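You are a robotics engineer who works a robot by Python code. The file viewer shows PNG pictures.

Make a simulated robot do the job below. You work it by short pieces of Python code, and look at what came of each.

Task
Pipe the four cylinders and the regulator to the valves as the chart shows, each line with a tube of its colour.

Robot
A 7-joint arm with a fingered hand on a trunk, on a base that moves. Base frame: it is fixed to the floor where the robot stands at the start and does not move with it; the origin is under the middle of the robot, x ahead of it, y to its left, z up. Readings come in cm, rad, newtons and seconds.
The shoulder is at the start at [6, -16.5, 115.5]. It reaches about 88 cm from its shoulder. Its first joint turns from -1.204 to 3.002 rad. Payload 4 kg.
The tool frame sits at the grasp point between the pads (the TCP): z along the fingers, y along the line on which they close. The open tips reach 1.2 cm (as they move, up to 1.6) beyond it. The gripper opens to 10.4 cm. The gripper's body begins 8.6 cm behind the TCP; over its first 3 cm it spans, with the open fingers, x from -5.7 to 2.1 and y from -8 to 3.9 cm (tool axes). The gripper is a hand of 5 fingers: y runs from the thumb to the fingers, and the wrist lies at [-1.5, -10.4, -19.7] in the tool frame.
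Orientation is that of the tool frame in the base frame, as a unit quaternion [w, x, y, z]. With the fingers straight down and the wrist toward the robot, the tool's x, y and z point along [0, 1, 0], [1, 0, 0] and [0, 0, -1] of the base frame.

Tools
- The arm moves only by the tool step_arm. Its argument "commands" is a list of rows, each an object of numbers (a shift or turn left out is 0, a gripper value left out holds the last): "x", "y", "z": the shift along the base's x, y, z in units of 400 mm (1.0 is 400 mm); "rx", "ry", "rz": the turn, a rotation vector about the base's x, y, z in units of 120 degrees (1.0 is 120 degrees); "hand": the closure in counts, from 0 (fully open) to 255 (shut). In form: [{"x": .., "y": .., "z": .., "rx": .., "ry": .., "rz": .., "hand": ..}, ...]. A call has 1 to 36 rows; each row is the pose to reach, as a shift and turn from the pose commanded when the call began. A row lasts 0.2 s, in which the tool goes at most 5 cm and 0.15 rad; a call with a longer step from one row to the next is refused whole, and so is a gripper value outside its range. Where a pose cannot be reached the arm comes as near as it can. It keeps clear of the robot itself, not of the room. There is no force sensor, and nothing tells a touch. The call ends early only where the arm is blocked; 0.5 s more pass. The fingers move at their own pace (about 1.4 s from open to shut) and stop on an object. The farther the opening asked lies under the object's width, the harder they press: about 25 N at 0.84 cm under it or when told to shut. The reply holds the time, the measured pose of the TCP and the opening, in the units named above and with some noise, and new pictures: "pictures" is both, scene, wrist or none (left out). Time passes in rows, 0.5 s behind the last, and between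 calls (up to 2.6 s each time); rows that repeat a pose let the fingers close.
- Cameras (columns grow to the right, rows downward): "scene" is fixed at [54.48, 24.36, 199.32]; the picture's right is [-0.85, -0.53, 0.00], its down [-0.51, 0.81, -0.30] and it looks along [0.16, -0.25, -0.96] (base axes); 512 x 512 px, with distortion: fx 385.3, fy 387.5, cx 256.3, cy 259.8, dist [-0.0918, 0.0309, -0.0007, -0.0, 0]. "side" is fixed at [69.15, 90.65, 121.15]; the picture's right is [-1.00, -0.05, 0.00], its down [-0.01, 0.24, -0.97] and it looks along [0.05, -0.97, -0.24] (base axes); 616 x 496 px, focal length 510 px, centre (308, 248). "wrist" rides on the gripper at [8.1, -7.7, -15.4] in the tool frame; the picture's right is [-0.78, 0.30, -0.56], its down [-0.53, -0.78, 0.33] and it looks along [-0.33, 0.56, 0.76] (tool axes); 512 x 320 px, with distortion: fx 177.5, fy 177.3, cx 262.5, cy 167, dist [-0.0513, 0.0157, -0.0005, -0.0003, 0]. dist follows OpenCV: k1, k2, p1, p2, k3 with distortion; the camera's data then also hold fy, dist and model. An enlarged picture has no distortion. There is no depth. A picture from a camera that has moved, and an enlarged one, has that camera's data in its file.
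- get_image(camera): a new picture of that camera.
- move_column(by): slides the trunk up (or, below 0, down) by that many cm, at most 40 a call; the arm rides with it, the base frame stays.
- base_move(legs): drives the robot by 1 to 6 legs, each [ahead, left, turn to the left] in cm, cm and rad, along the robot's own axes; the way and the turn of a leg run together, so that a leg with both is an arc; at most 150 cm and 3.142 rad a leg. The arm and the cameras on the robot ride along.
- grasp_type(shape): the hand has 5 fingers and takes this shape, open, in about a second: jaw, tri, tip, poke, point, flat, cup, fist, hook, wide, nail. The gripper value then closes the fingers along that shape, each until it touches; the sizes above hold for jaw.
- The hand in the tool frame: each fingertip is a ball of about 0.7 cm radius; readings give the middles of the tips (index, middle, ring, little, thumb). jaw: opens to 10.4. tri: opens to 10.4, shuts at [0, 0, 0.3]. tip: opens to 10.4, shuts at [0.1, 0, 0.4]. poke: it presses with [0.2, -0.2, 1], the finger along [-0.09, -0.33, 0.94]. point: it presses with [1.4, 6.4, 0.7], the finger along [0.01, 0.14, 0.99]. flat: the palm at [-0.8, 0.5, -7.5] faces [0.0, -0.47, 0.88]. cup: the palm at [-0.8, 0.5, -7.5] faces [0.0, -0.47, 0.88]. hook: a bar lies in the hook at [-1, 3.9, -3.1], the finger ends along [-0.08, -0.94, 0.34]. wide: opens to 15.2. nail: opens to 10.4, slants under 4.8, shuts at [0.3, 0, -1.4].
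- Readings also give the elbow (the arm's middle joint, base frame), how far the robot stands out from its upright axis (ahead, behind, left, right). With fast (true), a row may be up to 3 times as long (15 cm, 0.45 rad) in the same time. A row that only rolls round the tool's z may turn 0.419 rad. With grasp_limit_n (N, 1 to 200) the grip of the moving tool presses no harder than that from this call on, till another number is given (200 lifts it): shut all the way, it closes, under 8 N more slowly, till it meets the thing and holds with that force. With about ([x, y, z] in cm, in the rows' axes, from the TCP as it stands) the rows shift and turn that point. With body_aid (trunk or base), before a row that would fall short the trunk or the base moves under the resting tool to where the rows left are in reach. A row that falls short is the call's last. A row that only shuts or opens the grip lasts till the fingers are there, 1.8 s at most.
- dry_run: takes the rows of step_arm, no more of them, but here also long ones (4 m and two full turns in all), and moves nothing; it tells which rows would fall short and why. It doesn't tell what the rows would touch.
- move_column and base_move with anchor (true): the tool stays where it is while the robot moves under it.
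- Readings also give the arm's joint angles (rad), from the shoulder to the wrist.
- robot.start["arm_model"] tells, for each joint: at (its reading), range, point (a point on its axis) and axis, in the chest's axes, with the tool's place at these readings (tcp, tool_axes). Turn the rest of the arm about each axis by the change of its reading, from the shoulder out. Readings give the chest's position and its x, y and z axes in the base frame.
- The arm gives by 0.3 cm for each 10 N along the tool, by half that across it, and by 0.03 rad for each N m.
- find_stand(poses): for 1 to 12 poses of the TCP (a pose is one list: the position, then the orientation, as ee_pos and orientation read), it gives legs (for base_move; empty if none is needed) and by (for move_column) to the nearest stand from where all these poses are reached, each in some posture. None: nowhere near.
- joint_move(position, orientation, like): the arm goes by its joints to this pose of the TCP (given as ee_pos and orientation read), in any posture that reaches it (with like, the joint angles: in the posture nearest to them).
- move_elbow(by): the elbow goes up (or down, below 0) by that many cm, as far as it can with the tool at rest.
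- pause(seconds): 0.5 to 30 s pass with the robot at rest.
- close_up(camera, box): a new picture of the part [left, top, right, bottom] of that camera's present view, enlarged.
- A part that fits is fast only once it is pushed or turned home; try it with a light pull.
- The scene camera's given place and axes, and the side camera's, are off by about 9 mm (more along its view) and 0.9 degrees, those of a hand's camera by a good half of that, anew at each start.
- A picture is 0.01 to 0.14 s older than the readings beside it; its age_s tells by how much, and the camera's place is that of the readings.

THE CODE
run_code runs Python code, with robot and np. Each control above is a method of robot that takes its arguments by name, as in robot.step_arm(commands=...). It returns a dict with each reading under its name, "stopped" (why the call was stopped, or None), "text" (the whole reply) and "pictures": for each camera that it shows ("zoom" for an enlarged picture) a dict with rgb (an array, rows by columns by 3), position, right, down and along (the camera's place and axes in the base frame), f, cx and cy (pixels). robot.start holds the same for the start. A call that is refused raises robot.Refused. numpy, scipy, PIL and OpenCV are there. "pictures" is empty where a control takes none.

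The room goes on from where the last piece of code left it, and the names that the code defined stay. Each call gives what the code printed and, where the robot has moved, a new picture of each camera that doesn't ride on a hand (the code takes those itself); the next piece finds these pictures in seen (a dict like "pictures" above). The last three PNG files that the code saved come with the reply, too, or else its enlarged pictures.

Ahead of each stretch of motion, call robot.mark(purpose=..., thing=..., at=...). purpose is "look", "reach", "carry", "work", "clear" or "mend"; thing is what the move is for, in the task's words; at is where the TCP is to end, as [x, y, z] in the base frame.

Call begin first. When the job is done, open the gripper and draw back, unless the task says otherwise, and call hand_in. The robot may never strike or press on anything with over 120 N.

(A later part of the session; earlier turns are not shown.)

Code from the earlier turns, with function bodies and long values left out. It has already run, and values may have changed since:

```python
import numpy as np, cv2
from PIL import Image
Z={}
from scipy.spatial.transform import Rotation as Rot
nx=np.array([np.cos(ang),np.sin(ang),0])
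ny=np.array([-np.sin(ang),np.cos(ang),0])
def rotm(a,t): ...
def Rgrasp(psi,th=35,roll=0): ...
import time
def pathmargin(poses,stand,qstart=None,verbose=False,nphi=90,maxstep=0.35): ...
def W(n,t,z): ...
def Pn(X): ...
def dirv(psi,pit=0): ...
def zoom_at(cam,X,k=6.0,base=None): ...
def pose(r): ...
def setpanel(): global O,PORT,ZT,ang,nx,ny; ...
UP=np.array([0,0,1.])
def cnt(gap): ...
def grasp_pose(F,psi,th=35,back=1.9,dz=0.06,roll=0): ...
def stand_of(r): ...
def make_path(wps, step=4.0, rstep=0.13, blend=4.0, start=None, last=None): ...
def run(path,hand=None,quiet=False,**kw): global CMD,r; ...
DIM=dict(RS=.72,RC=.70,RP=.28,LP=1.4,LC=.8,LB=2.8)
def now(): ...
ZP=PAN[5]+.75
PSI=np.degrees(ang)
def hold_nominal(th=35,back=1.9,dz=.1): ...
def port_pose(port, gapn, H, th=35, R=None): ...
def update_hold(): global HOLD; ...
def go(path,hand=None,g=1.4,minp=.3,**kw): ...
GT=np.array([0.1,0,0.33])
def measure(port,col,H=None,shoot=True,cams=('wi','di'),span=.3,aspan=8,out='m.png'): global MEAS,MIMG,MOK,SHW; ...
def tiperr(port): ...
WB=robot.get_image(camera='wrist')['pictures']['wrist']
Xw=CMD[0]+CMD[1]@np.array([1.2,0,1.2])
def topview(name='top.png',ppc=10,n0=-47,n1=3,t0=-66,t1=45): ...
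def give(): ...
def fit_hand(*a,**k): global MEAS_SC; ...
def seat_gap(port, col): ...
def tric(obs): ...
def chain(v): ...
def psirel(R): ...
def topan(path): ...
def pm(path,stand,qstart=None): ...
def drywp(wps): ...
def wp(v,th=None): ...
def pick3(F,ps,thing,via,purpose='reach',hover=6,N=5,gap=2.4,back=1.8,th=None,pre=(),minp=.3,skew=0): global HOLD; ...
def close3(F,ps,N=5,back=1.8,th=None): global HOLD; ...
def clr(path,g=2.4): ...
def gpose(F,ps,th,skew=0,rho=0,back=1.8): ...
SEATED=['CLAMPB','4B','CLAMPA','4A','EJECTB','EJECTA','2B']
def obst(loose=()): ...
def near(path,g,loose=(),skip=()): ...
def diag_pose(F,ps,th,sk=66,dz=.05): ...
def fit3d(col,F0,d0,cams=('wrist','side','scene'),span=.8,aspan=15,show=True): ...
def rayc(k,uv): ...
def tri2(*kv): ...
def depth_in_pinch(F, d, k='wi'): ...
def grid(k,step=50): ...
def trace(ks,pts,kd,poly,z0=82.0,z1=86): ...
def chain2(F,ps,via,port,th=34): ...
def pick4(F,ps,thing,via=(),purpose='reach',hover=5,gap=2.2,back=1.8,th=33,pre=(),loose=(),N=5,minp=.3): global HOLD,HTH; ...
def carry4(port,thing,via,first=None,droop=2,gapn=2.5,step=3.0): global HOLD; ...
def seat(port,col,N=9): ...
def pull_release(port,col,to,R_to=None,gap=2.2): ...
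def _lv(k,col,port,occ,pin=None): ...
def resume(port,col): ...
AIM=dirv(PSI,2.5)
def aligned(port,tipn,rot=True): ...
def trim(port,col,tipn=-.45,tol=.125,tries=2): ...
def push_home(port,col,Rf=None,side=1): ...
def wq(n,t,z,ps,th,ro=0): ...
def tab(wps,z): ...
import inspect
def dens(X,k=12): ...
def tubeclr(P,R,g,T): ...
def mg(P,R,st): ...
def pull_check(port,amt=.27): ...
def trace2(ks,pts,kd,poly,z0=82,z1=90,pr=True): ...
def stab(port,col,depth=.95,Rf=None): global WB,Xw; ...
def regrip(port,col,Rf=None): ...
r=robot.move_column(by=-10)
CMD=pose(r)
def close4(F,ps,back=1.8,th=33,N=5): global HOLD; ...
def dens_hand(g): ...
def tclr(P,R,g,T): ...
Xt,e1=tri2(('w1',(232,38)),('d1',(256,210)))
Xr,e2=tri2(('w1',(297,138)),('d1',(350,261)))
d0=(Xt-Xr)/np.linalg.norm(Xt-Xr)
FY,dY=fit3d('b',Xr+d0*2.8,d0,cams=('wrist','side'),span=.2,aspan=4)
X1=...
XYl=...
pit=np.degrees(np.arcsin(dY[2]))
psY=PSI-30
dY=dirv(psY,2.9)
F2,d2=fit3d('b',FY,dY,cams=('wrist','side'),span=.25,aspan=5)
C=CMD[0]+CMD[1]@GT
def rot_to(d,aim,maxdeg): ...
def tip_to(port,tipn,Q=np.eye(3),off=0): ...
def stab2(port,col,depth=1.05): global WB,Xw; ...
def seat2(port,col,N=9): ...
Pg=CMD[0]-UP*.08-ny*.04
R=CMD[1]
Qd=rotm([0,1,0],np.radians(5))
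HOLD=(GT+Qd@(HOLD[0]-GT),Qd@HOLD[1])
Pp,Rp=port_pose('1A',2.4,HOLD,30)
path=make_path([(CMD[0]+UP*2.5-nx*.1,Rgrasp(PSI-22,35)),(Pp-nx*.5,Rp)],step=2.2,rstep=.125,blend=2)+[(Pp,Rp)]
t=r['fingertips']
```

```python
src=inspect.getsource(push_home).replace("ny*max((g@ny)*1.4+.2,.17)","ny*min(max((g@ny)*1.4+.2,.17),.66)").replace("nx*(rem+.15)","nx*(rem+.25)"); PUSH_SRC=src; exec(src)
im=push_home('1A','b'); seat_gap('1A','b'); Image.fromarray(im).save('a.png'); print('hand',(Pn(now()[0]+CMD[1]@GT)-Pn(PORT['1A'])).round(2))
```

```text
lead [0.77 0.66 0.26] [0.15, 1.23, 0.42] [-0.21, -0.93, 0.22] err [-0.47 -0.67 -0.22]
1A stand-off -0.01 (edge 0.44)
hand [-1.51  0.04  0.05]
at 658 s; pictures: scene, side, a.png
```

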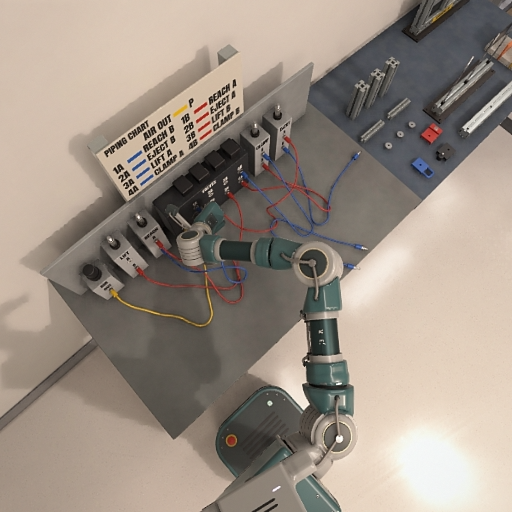

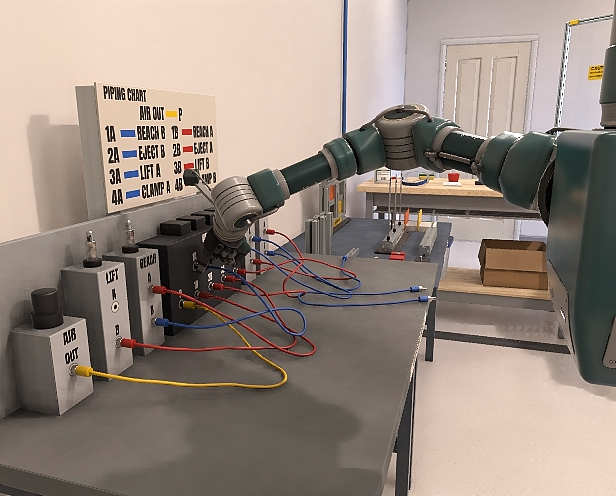

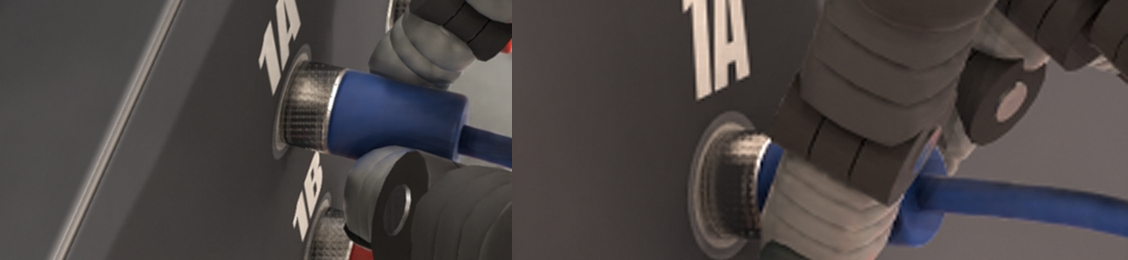

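```python
pull_release('1A','b',to=W(-12,-7,101),R_to=Rgrasp(PSI,33)); print(SEATED)
topview()
Z['d1']=zoom_at('side',W(-22,-25,85),5); grid('d1').save('b.png')
```

```text
pull lag [ 0.19 -0.06 -0.21]
clear: panel [0.8, 0.0, 0.0] bench [9.0, 0.0, 0.0]
1A stand-off 0.05 (edge 0.80)
['CLAMPB', '4B', 'CLAMPA', '4A', 'EJECTB', 'EJECTA', '2B', '3B', 'OUT', 'LIFTB', 'P', 'REACHB', '1B', 'REACHA', '1A']
at 661 s; pictures: scene, side, a.png, top.png, b.png
```

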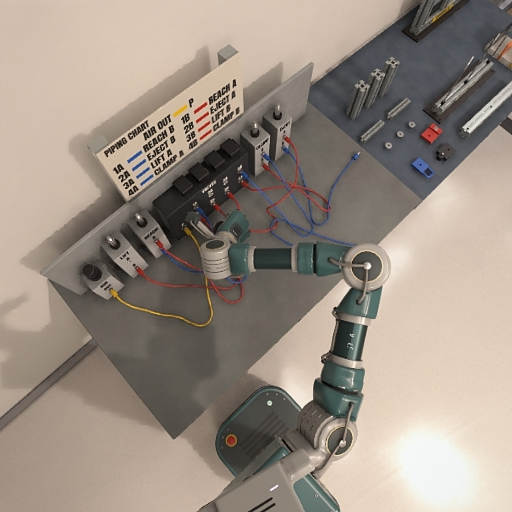

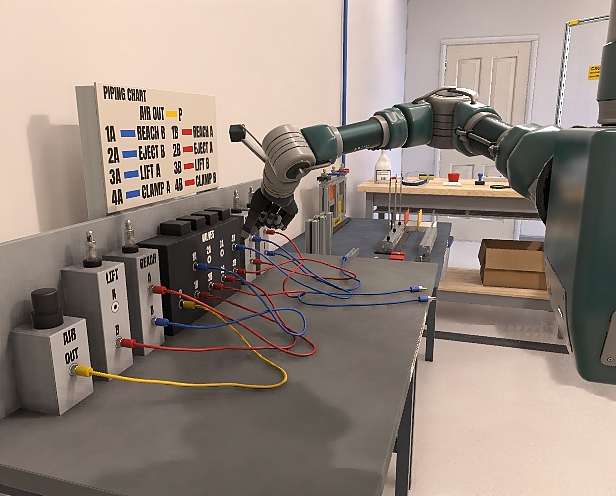

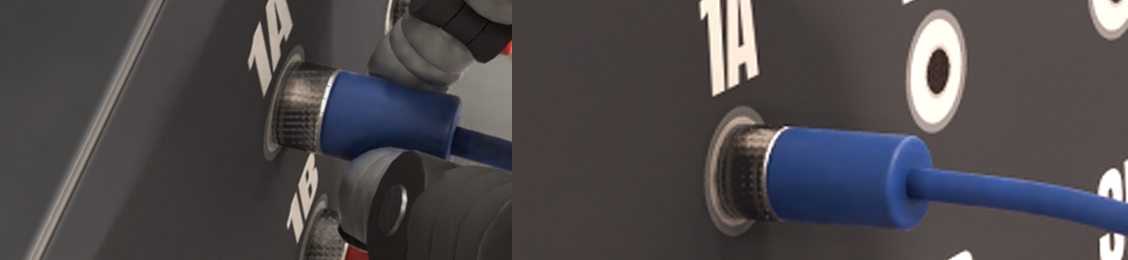

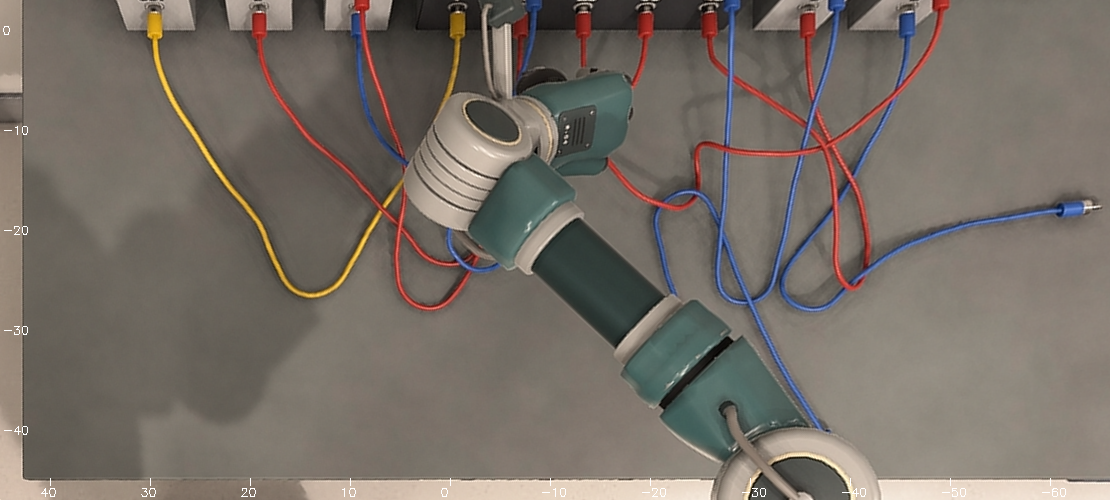

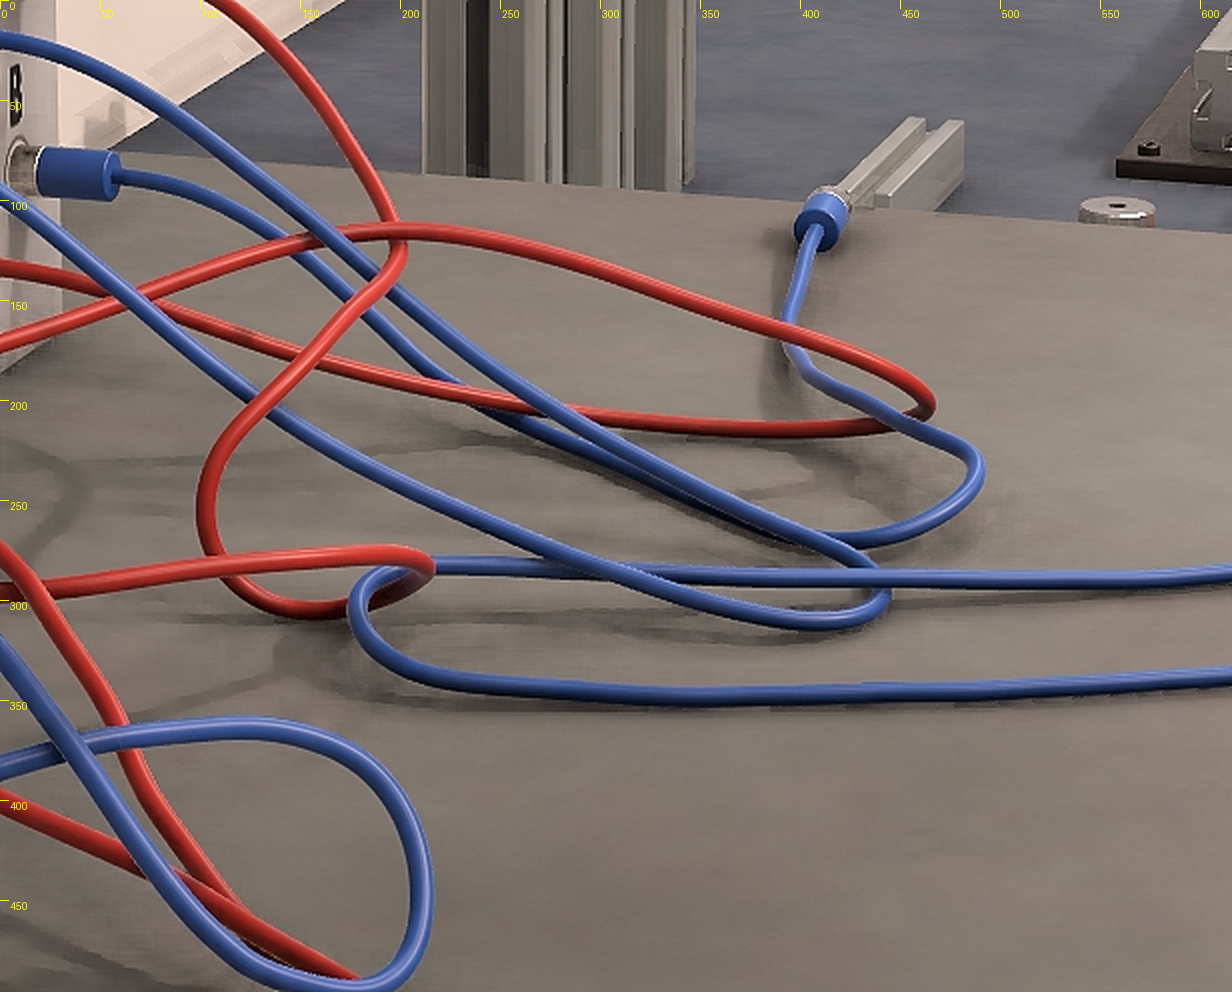

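```python
Z['s1']=zoom_at('scene',W(-18,-23,84),8); Z['d1']=zoom_at('side',W(-18,-23,84.5),9)
grid('s1').save('a.png'); grid('d1').save('b.png')
Z['w1']=zoom_at('wrist',W(-18,-23,84),4); grid('w1').save('c.png')
```

```text
at 661 s; pictures: a.png, b.png, c.png
```

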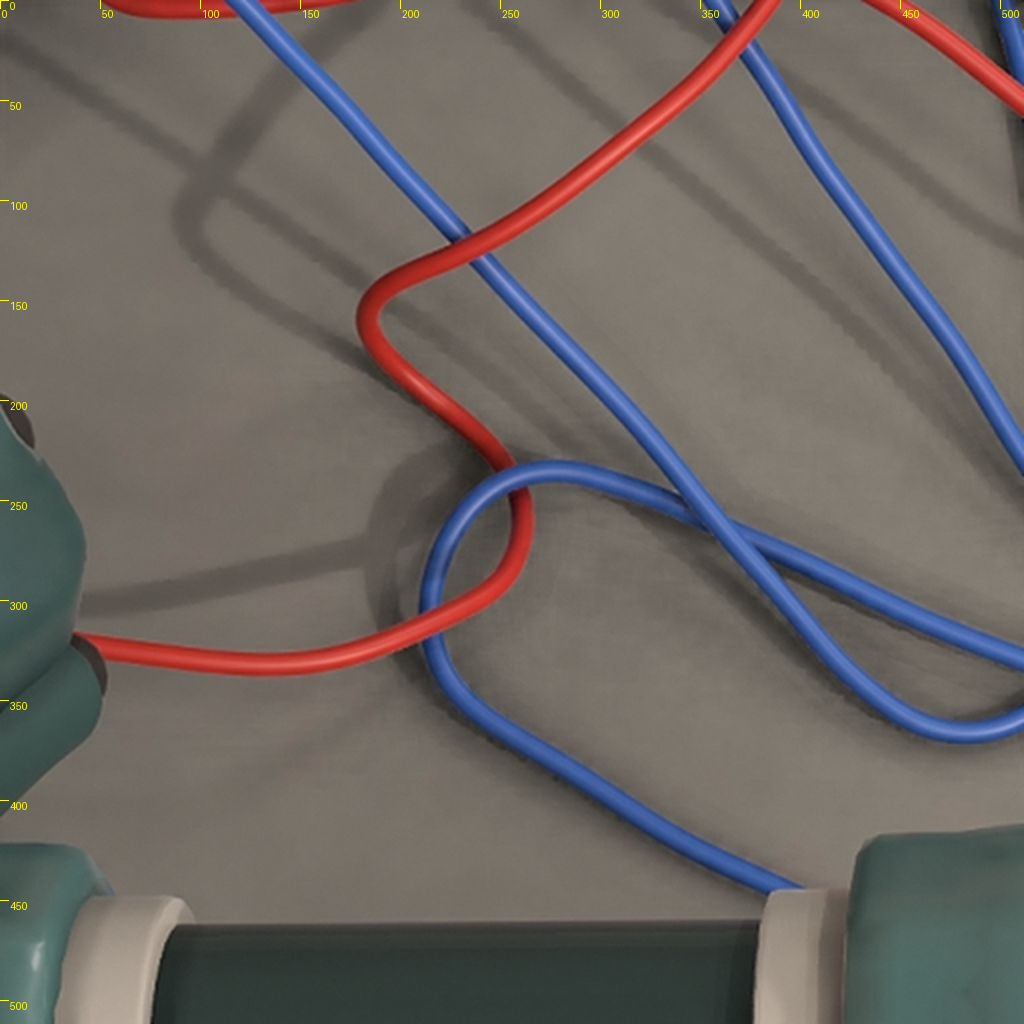

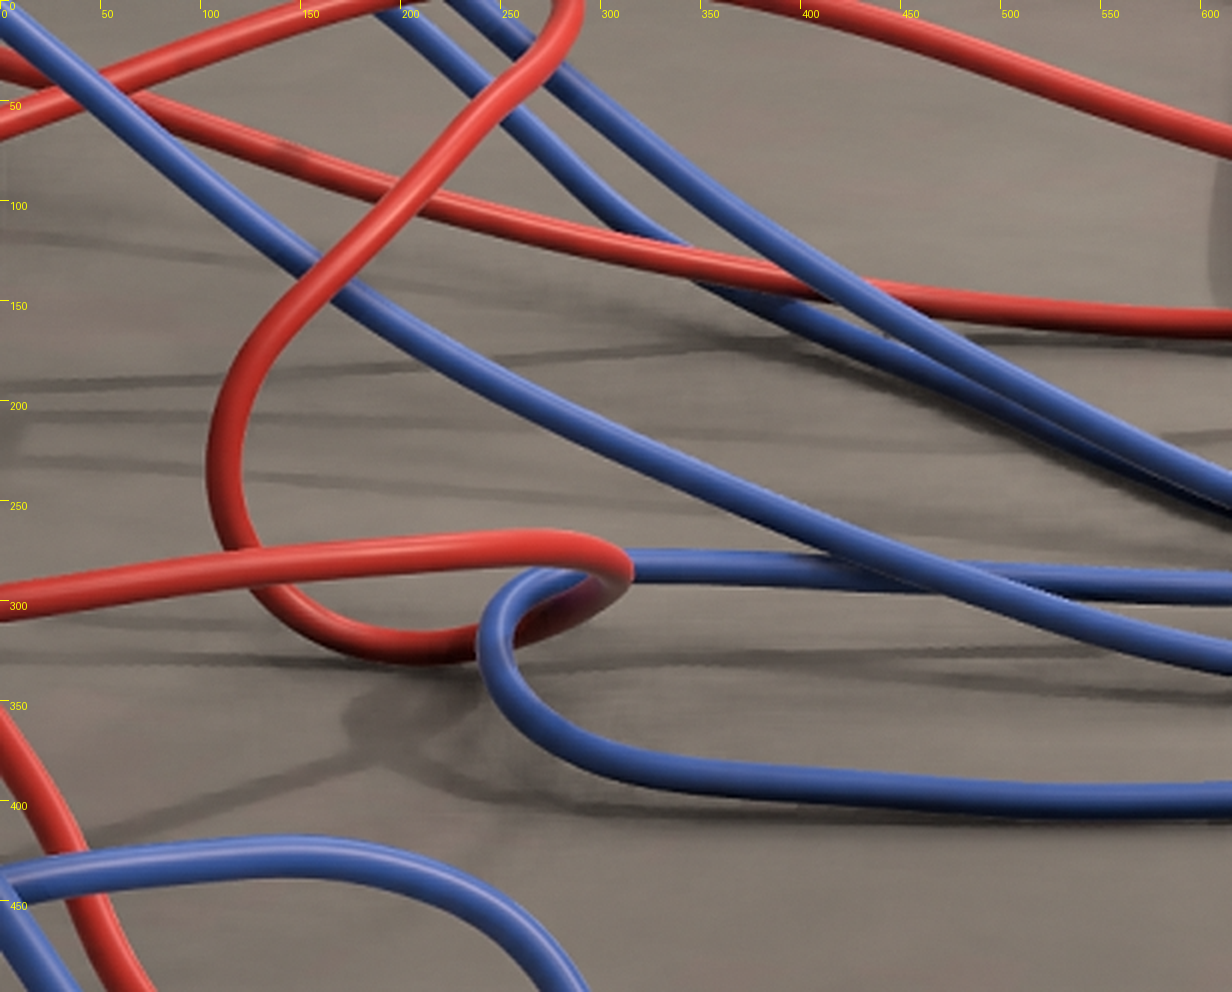

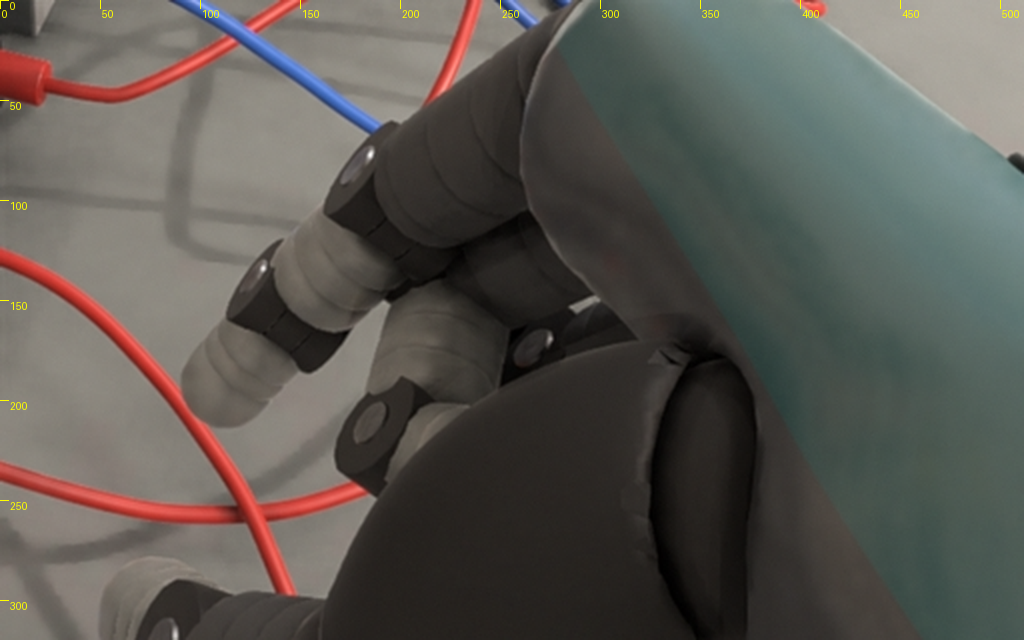

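```python
print('B3'); XB=trace2('s1',[(390,442),(330,415),(280,385),(240,360),(220,335),(215,300),(220,275),(235,252),(255,239),(280,236),(310,243),(340,254),(400,282),(450,305),(500,326)],'d1',[(614,400),(500,399),(400,393),(330,385),(290,372),(260,350),(248,325),(253,303),(270,290),(300,284),(330,283),(400,285),(500,290),(614,294)],82,86)
print('red'); XR=trace2('s1',[(45,322),(100,331),(150,331),(190,322),(225,308),(250,290),(261,268),(258,240),(235,212),(205,190),(186,168),(187,148),(210,134),(245,118),(290,92),(340,54)],'d1',[(0,302),(60,293),(130,283),(200,277),(260,273),(295,276),(310,288),(295,301),(260,316),(215,324),(180,320),(145,302),(120,270),(112,235),(118,195),(140,163),(180,126),(220,83),(260,42),(283,15)],82,91)
print('4A'); X4=trace2('s1',[(130,12),(180,67),(230,120),(280,172),(330,226),(370,275),(410,322),(450,357),(485,366)],'d1',[(0,8),(60,58),(120,108),(180,157),(260,197),(340,235),(420,272),(500,299),(560,317),(614,328),(700,335)],82,93)
```

```text
B3
(390, 442) [-26.36 -22.51  82.14] 2.2
(330, 415) [-24.59 -20.5   85.48] 0.4
(280, 385) [-22.37 -19.9   85.58] 0.4
(240, 360) [-19.77 -20.39  82.56] 0.4
(220, 335) [-19.18 -19.67  85.42] 0.3
(215, 300) [-17.77 -20.77  84.74] 0.3
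(220, 275) [-16.72 -22.13  83.3 ] 1.6
(235, 252) [-16.27 -23.44  82.82] 1.9
(255, 239) [-16.6  -24.21  83.5 ] 0.3
(280, 236) [-17.2  -25.05  83.5 ] 0.3
(310, 243) [-18.22 -25.78  83.38] 0.6
(340, 254) [-19.37 -26.38  83.26] 1.0
(400, 282) [-21.87 -27.39  83.04] 0.9
(450, 305) [-23.94 -28.23  82.88] 1.5
(500, 326) [-25.91 -29.2   82.56] 47.8
red
(45, 322) [-14.3  -14.72  86.26] 0.2
(100, 331) [-16.08 -16.04  86.32] 0.1
(150, 331) [-17.36 -17.55  86.12] 0.2
(190, 322) [-17.7  -19.47  84.44] 0.3
(225, 308) [-18.19 -20.95  84.36] 0.2
(250, 290) [-18.3  -22.24  84.32] 0.1
(261, 268) [-17.75 -23.42  83.74] 0.2
(258, 240) [-16.53 -24.49  82.84] 0.1
(235, 212) [-14.81 -24.87  82.24] 0.4
(205, 190) [-13.38 -24.49  82.68] 0.0
(186, 168) [-12.5  -24.19  83.88] 0.0
(187, 148) [-11.53 -25.21  82.82] 0.5
(210, 134) [-11.62 -26.46  82.5 ] 0.3
(245, 118) [-11.94 -28.19  82.08] 0.4
(290, 92) [-14.26 -28.05  88.14] 0.4
(340, 54) [-14.58 -30.46  88.68] 0.3
4A
(130, 12) [ -8.22 -24.94  90.48] 29.2
(180, 67) [-10.73 -25.33  88.86] 1.0
(230, 120) [-13.08 -25.96  86.76] 0.7
(280, 172) [-15.68 -26.36  85.36] 0.6
(330, 226) [-18.45 -26.61  84.2 ] 0.6
(370, 275) [-20.9  -26.58  83.4 ] 1.2
(410, 322) [-23.36 -26.51  82.88] 0.5
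(450, 357) [-25.48 -26.75  82.54] 0.3
(485, 366) [-26.67 -27.62  82.26] 0.8
at 661 s; pictures: none, as the robot has not moved
```

```python
XB[1:6]=[W(-24.0,-21.6,82.2),W(-21.8,-20.9,82.3),W(-19.8,-20.4,82.5),W(-18.7,-20.4,82.65),W(-17.5,-21.15,82.9)]; XB[6]=W(-16.72,-22.15,83.15); XB[7]=W(-16.4,-23.3,83.35)
XR[3]=W(-17.95,-19.2,85.2); XR[11]=W(-12.2,-24.4,85.0); XR[12]=W(-12.7,-25.2,86.3); XR[13]=W(-13.5,-26.5,87.3)
def gp(n,t,ps,th=34): return grasp_pose(W(n,t,ZP),PSI+ps,th,back=1.8,dz=.05)
def seqm(wps,st):
    p=make_path(wps[1:],start=wps[0],step=7,rstep=.2); res=pathmargin(topan(p),st,None,nphi=60,maxstep=.5); return float(res[0][0]) if res else None
for bt in (27,18,10,2):
  for H in (114,124):
    st=(-72,bt,0,H); sth=(-72,bt,0,H+18)
    print(bt,H,'ring',seqm([wq(-12,-7,101,0,33),wq(-16,-21,92,-61,14),wq(-16.7,-22.3,83,-61,14),wq(-16.7,-22.3,104,-61,14)],st),
     'high',seqm([wq(-16.7,-22.3,122,-61,14),wq(-34,-12,122,-25,20),wq(-35,10,122,0,20)],sth),
     'lay',seqm([wq(-35,10,112,0,20),wq(-36,-4,105,0,15),wq(-37,-19,87,0,8),wq(-37,-19,95,0,8)],(-72,bt,0,H+8)),
     'p1',seqm([wq(-30,0,92,40,30),gp(-33,12,80),wq(-18,-2,95,25,34),wq(-4,-18,94,0,32),wq(-2,-18,94,0,38)],(-72,bt,0,H+8)),
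     'p2',seqm([wq(-20,-5,98,30,30),gp(-37,8,100),wq(-20,18,95,50,34),wq(-4,19,94,0,32),wq(-2,19,94,0,38)],(-72,bt,0,H+8)))
```

```text
27 114 ring 0.09 high -0.0 lay -0.02 p1 0.0 p2 0.02
27 124 ring 0.2 high 0.02 lay -0.01 p1 -0.21 p2 -0.22
18 114 ring 0.07 high 0.07 lay -0.01 p1 -0.22 p2 -0.06
18 124 ring 0.16 high 0.11 lay 0.04 p1 -0.17 p2 -0.28
10 114 ring 0.06 high 0.08 lay 0.05 p1 -2.16 p2 -0.12
10 124 ring 0.18 high 0.17 lay 0.14 p1 -0.06 p2 None
2 114 ring 0.09 high 0.13 lay 0.08 p1 -0.13 p2 None
2 124 ring 0.19 high 0.21 lay 0.23 p1 0.01 p2 None
at 661 s; pictures: none, as the robot has not moved
```

```python
def prep(wps): return topan(make_path(wps[1:],start=wps[0],step=9,rstep=.25))
def best(wps,bns=(-72,-77,-82),bts=(-15,-5,5,15,25),Hs=(110,120),hs=(0,),k=3):
    p=prep(wps); out=[]
    for bn in bns:
        for bt in bts:
            for H in Hs:
                for h in hs:
                    res=pathmargin(p,(bn,bt,h,H),None,nphi=40,maxstep=.6)
                    if res: out.append((float(res[0][0]),bn,bt,h,H))
    return sorted(out,reverse=True)[:k]
t0=time.time()
to3=[wq(-4,-18,94,0,31),wq(-2,-18,94,0,38)]; toL=[wq(-4,19,94,0,31),wq(-2,19,94,0,38)]
print('A1',best([gp(-33,8,85),wq(-18,-3,95,30,34)]+to3,k=5))
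print('A2',best([gp(-37,3,100),wq(-20,15,96,55,34)]+toL,k=5))
print('B1',best([gp(-26,-12,60),wq(-14,-16,95,25,34)]+to3,k=5))
print('B2',best([gp(-30,-3,85),wq(-18,10,97,50,34)]+toL,k=5))
print('R1',best([gp(-32,-19,-88),wq(-14,-4,98,-35,34)]+toL,k=5))
print('R2',best([gp(-37,-15,-100),wq(-18,-22,97,-60,34)]+to3,k=5)); print(time.time()-t0)
```

```text
A1 [(0.41, -82, 25, 0, 110), (0.33, -77, -15, 0, 110), (0.32, -72, -15, 0, 110), (0.32, -82, 15, 0, 110), (0.26, -77, 25, 0, 110)]
A2 [(0.35, -82, 25, 0, 110), (0.22, -82, 25, 0, 120), (0.2, -77, 25, 0, 120), (0.18, -77, 15, 0, 110), (0.14, -72, 25, 0, 120)]
B1 [(0.62, -82, 25, 0, 110), (0.48, -72, 25, 0, 110), (0.46, -82, 15, 0, 110), (0.44, -77, 25, 0, 110), (0.43, -82, 25, 0, 120)]
B2 [(0.39, -77, 25, 0, 110), (0.35, -82, 25, 0, 110), (0.28, -82, 25, 0, 120), (0.24, -77, 25, 0, 120), (0.21, -77, 15, 0, 110)]
R1 [(0.21, -77, 25, 0, 120), (0.21, -82, 25, 0, 120), (0.19, -72, 15, 0, 120), (0.18, -72, 25, 0, 120), (0.16, -77, 15, 0, 120)]
R2 [(0.22, -77, 25, 0, 120), (0.21, -77, 15, 0, 120), (0.2, -72, -5, 0, 120), (0.19, -77, 5, 0, 120), (0.19, -82, 25, 0, 120)]
7.419126272201538
at 661 s; pictures: none, as the robot has not moved
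```

```python
st=stand_of(r); print(np.round(st,1))
for ps in (-45,-55,-65):
    print(ps,[(th,[tab([wq(-16.7,-22.3,z,ps,th)],114.2)[0] for z in (83,90,98)]) for th in (8,14,22)])
for (n,t,z,H) in ((-16.7,-22.3,100,114),(-18,-20,100,114),(-34,-10,122,138),(-34,8,122,138),(-35,-6,105,128),(-36,-20,87,128),(-36,-20,95,128)):
    for bn in (-72,-79):
        print((n,t,z,H,bn),[(ps,[mg(*wq(n,t,z,ps,th),(bn,27,0,H)) for th in (8,20,32)]) for ps in (-25,0,20)])
```

```text
[-72.   27.   -0.  114.2]
-45 [(8, [0.4, 0.37, 0.36]), (14, [0.39, 0.36, 0.34]), (22, [0.4, 0.32, 0.33])]
-55 [(8, [0.43, 0.4, 0.41]), (14, [0.37, 0.37, 0.35]), (22, [0.38, 0.33, 0.31])]
-65 [(8, [0.5, 0.47, 0.46]), (14, [0.44, 0.4, 0.41]), (22, [0.37, 0.35, 0.34])]
(-16.7, -22.3, 100, 114, -72) [(-25, [0.35, 0.36, 0.38]), (0, [0.41, 0.52, 0.61]), (20, [0.54, 0.68, 0.71])]
(-16.7, -22.3, 100, 114, -79) [(-25, [0.42, 0.42, 0.43]), (0, [0.47, 0.55, 0.58]), (20, [0.65, 0.75, 0.67])]
(-18, -20, 100, 114, -72) [(-25, [0.29, 0.34, 0.39]), (0, [0.41, 0.53, 0.62]), (20, [0.52, 0.69, 0.62])]
(-18, -20, 100, 114, -79) [(-25, [0.35, 0.35, 0.4]), (0, [0.46, 0.54, 0.56]), (20, [0.58, 0.71, 0.64])]
(-34, -10, 122, 138, -72) [(-25, [0.34, 0.2, 0.08]), (0, [0.19, 0.06, -0.05]), (20, [0.11, 0.03, -0.04])]
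(-34, -10, 122, 138, -79) [(-25, [0.31, 0.34, 0.31]), (0, [0.42, 0.28, 0.17]), (20, [0.33, 0.23, 0.15])]
(-34, 8, 122, 138, -72) [(-25, [0.26, 0.23, 0.14]), (0, [0.17, 0.04, -0.08]), (20, [0.04, -0.09, -0.2])]
(-34, 8, 122, 138, -79) [(-25, [0.27, 0.25, 0.26]), (0, [0.3, 0.26, 0.14]), (20, [0.27, 0.14, 0.02])]
(-35, -6, 105, 128, -72) [(-25, [0.28, 0.15, 0.06]), (0, [0.12, 0.0, -0.09]), (20, [0.03, -0.05, -0.1])]
(-35, -6, 105, 128, -79) [(-25, [0.23, 0.25, 0.22]), (0, [0.35, 0.23, 0.13]), (20, [0.26, 0.16, 0.09])]
(-36, -20, 87, 128, -72) [(-25, [0.51, 0.37, 0.16]), (0, [0.33, 0.12, -0.17]), (20, [0.14, -0.04, 0.07])]
(-36, -20, 87, 128, -79) [(-25, [0.51, 0.46, 0.27]), (0, [0.43, 0.23, 0.0]), (20, [0.27, 0.05, -0.04])]
(-36, -20, 95, 128, -72) [(-25, [0.4, 0.39, 0.32]), (0, [0.39, 0.27, -0.05]), (20, [0.33, 0.16, 0.15])]
(-36, -20, 95, 128, -79) [(-25, [0.39, 0.43, 0.34]), (0, [0.51, 0.42, 0.12]), (20, [0.49, 0.24, 0.1])]
at 661 s; pictures: none, as the robot has not moved
```

```python
R=Rgrasp(PSI-61,13); G=1.2
Ti=W(-17.42,-22.6,82.72)                      # where the index tip is to stand
Pg=Ti-R@np.array([.1,G/2+.7,.38]); print(Pn(Pg).round(2))
robot.mark(purpose='reach',thing='blue tube for 3A and LIFT A',at=Pg.round(1).tolist())
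path=make_path([(Pg+UP*9+ny*2,Rgrasp(PSI-52,16)),(Pg+UP*3.4,R)],step=3.6,rstep=.135)
for nm,T in (('red',XR),('4A',X4),('B3',XB)): print(nm,min(tclr(P_,R_,G,T)[:2] for P_,R_ in path),tclr(Pg,R,G,T))
near(path,G); go(path,cnt(G),G); time.sleep(.2); print(r['fingertips'][0],r['fingertips'][4])
Z['w1']=zoom_at('wrist',W(-17,-22.5,84),4); Z['d1']=zoom_at('side',W(-17,-22.5,85),10)
grid('w1').save('a.png'); grid('d1').save('b.png')
```

```text
[-16.37 -21.81  83.07]
red (1.12, 0) (-0.59, 20, [0.5, 2.0, -0.8])
4A (3.17, 0) (2.4, 21, [3.2, 4.3, -0.3])
B3 (2.08, 0) (0.0, 0, [0.4, 0.5, -0.0])
near: {}
clear: panel [3.8, 17.0, 10.0] bench [4.6, 1.0, 10.0]
t 663.4 TCP(n,t,z) [-16.47 -21.9   86.47] gap 0.9 q [1.665, 0.789, -2.107, 0.944, -1.665, 1.766, -0.323] elb [-41. -12. 115.] H 114.16 stopped None | err [-0.12 -0.06  0.  ] [0.12 0.24 0.27]
[0.08, 1.32, 0.4] [0.04, -1.42, 0.31]
at 663 s; pictures: scene, side, a.png, b.png
```

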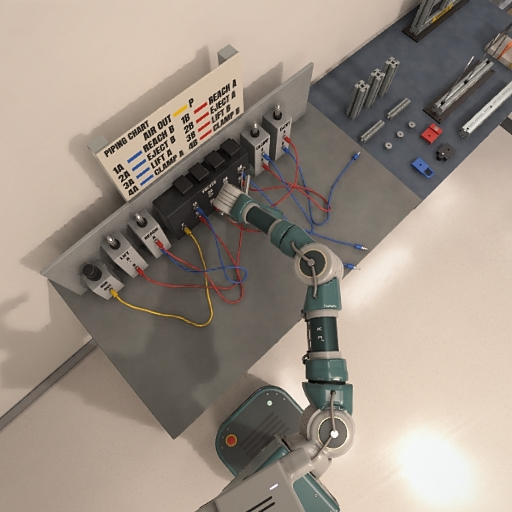

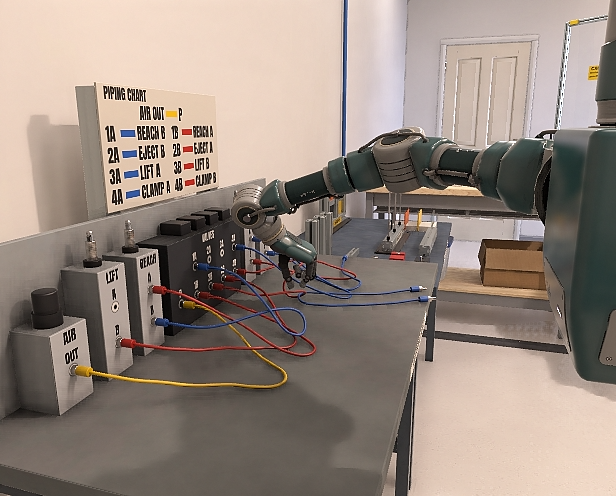

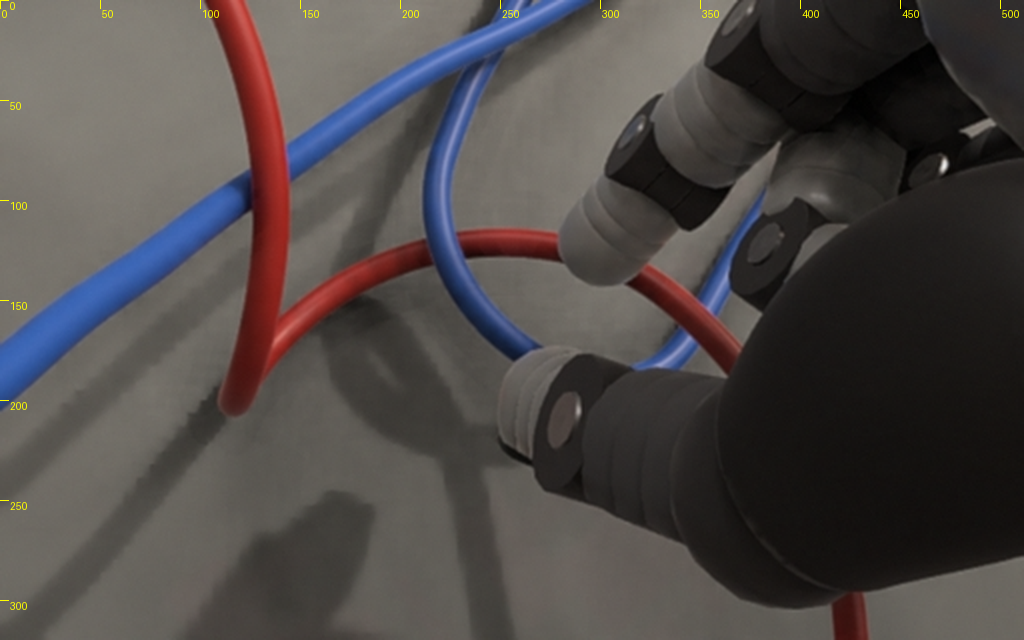

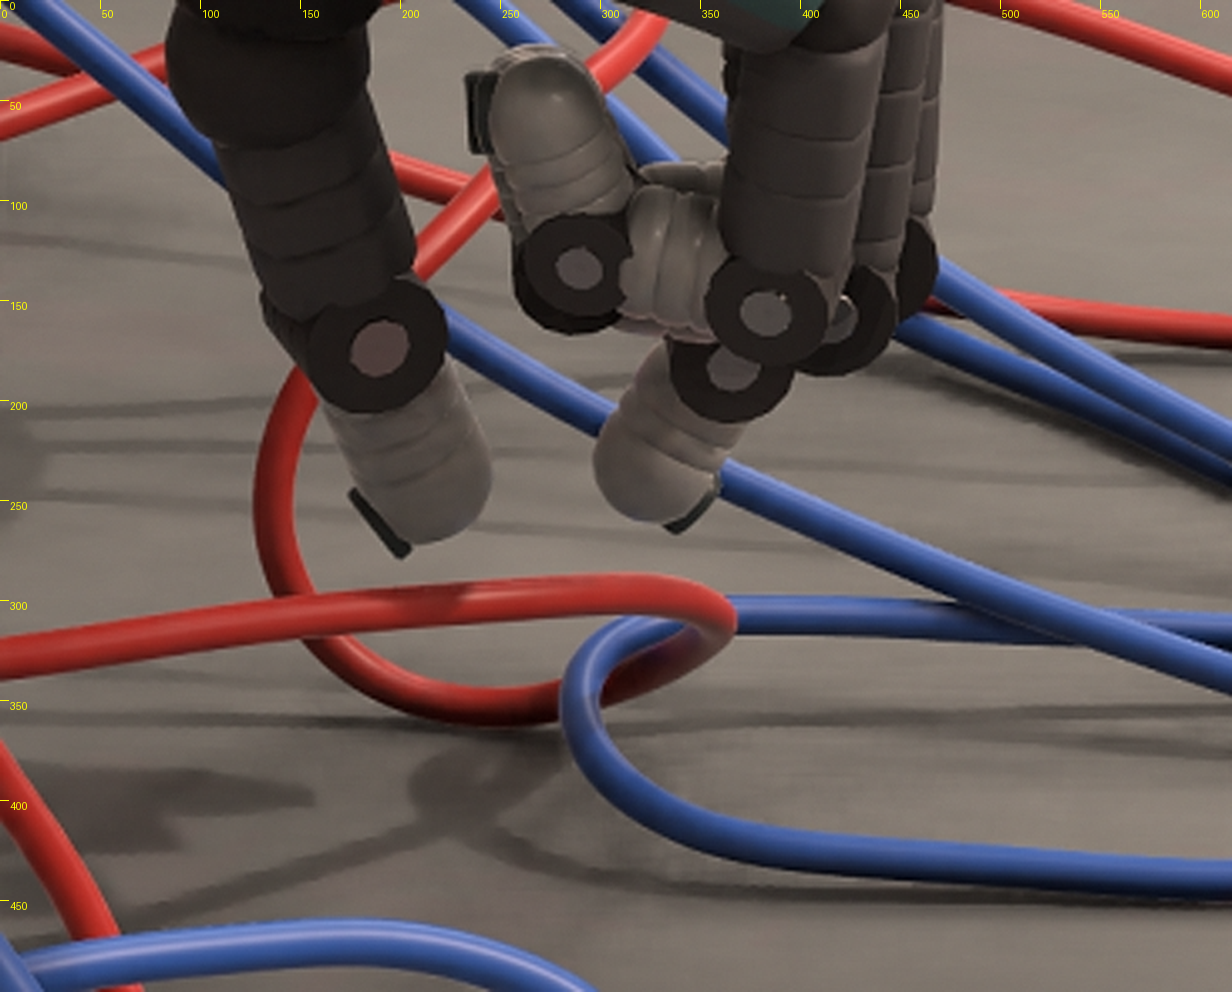

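```python
print('B3'); Xb=trace2('w1',[(228,55),(218,95),(222,130),(237,155),(262,175),(330,182),(347,166),(365,125)],'s1',[(280,385),(240,360),(220,335),(215,300),(220,275),(235,252),(255,239),(280,236),(310,243),(340,254)],82,85.5)
print('red'); Xr=trace2('w1',[(165,147),(200,129),(240,121),(275,122),(322,139),(345,157),(365,177)],'s1',[(150,331),(190,322),(225,308),(250,290),(261,268),(258,240),(235,212),(205,190)],82,86)
Pm,Rm=now(); print('index tip now',Pn(Pm+Rm@np.array(r['fingertips'][0])).round(2),'thumb',Pn(Pm+Rm@np.array(r['fingertips'][4])).round(2))
```

```text
B3
(228, 55) [-18.71 -26.23  82.9 ] 0.2
(218, 95) [-17.27 -25.24  83.24] 0.0
(222, 130) [-16.55 -24.23  83.34] 0.2
(237, 155) [-16.43 -23.31  83.34] 0.3
(262, 175) [-16.68 -22.33  83.34] 0.4
(330, 182) [-17.69 -20.86  84.64] 0.2
(347, 166) [-20.16 -20.65  82.04] 0.4
(365, 125) [-21.74 -21.33  82.28] 10.7
red
(165, 147) [-15.24 -25.01  82.  ] 2.5
(200, 129) [-16.43 -24.77  82.36] 2.9
(240, 121) [-16.81 -24.04  84.2 ] 0.1
(275, 122) [-17.77 -23.36  84.18] 0.1
(322, 139) [-18.4  -22.01  84.72] 0.3
(345, 157) [-18.42 -21.15  85.06] 0.4
(365, 177) [-18.35 -20.33  85.34] 0.4
index tip now [-17.61 -22.87  86.03] thumb [-15.25 -21.48  86.1 ]
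at 663 s; pictures: none, as the robot has not moved
```

```python
P0,R=CMD; y=R[:,1]; P1=P0+nx*.2+ny*.28
path=[(P1-UP*1.0-y*.1,R),(P1-UP*1.9-y*.05,R),(P1-UP*2.7+y*.12,R),(P1-UP*3.3+y*.05,R),(P1-UP*3.45-y*.25,R)]
go(path,g=1.2); time.sleep(.2); print(r['fingertips'][0],r['fingertips'][4])
w=zoom_at('wrist',W(-17,-22.5,84),4)['rgb']; Image.fromarray(w).resize((1024,640),Image.LANCZOS).save('a.png')
Image.fromarray(zoom_at('side',W(-17,-22.5,84.5),10)['rgb']).save('b.png')
```

```text
clear: panel [3.4, 17.0, 4.0] bench [1.2, 1.0, 4.0]
t 664.8 TCP(n,t,z) [-16.09 -21.72  83.25] gap 1.05 q [1.585, 0.744, -2.098, 0.867, -1.66, 1.714, -0.323] elb [-40. -11. 114.] H 114.24 stopped None | err [-0.21 -0.27  0.23] [-0.01  0.06  0.2 ]
[0.08, 1.32, 0.4] [0.01, -1.21, 0.26]
at 665 s; pictures: scene, side, a.png, b.png
```

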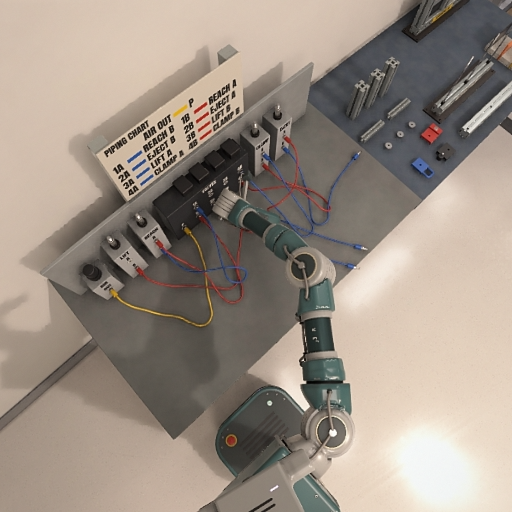

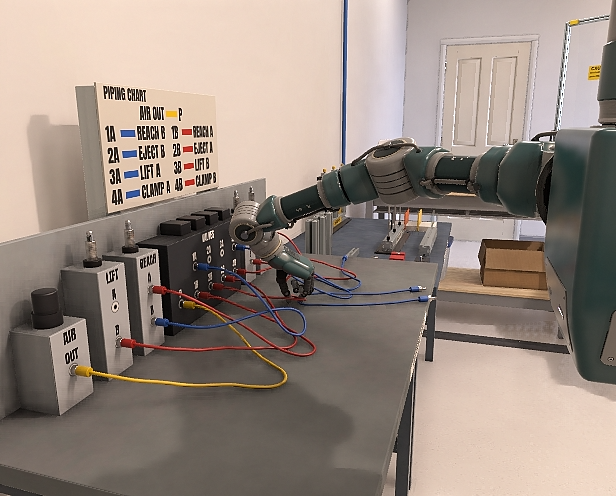

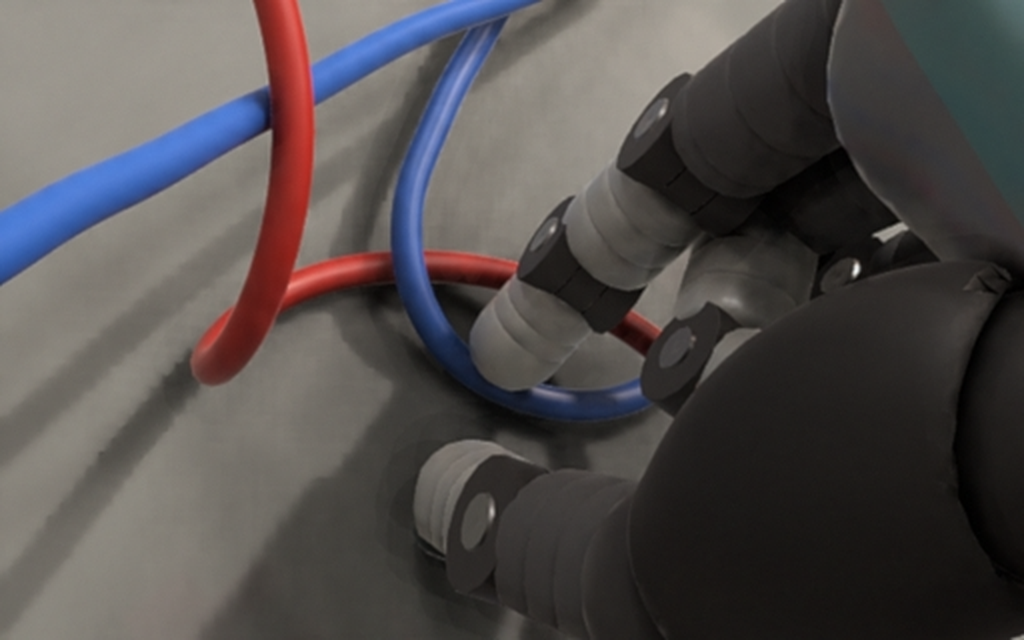

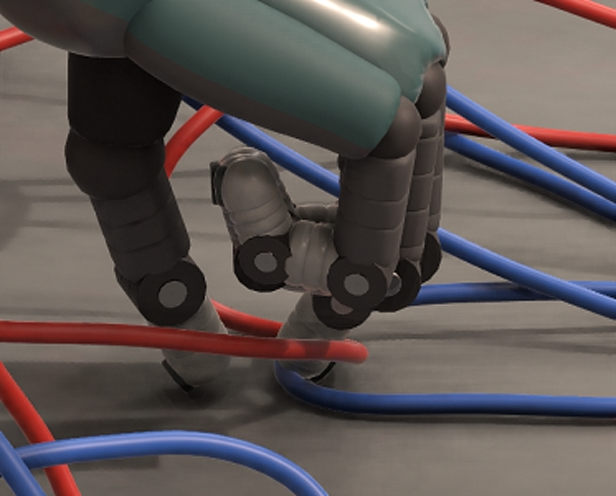

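```python
P0,R=CMD; y=R[:,1]; u=dirv(PSI+58)
path=[(P0+y*.6,R),(P0+y*.3+u*.8,R),(P0+y*.3+u*1.8,R),(P0+y*.3+u*2.6,R),(P0+y*.65+u*2.6,R)]
go(path,g=1.2); time.sleep(.2); print(r['fingertips'][0],r['fingertips'][4])
Z['w1']=zoom_at('wrist',CMD[0],4); Z['d1']=zoom_at('side',CMD[0]+UP*1.2,10)
grid('w1').save('a.png'); grid('d1').save('b.png')
```

```text
clear: panel [2.3, 17.0, 3.0] bench [1.2, 1.0, 0.0]
t 666.2 TCP(n,t,z) [-15.11 -19.46  83.23] gap 1.43 q [1.581, 0.709, -2.086, 0.869, -1.649, 1.731, -0.293] elb [-39. -10. 113.] H 114.13 stopped None | err [0.05 0.05 0.21] [0.14 0.1  0.45]
[0.08, 1.32, 0.4] [0.05, -1.33, 0.27]
at 666 s; pictures: scene, side, a.png, b.png
```

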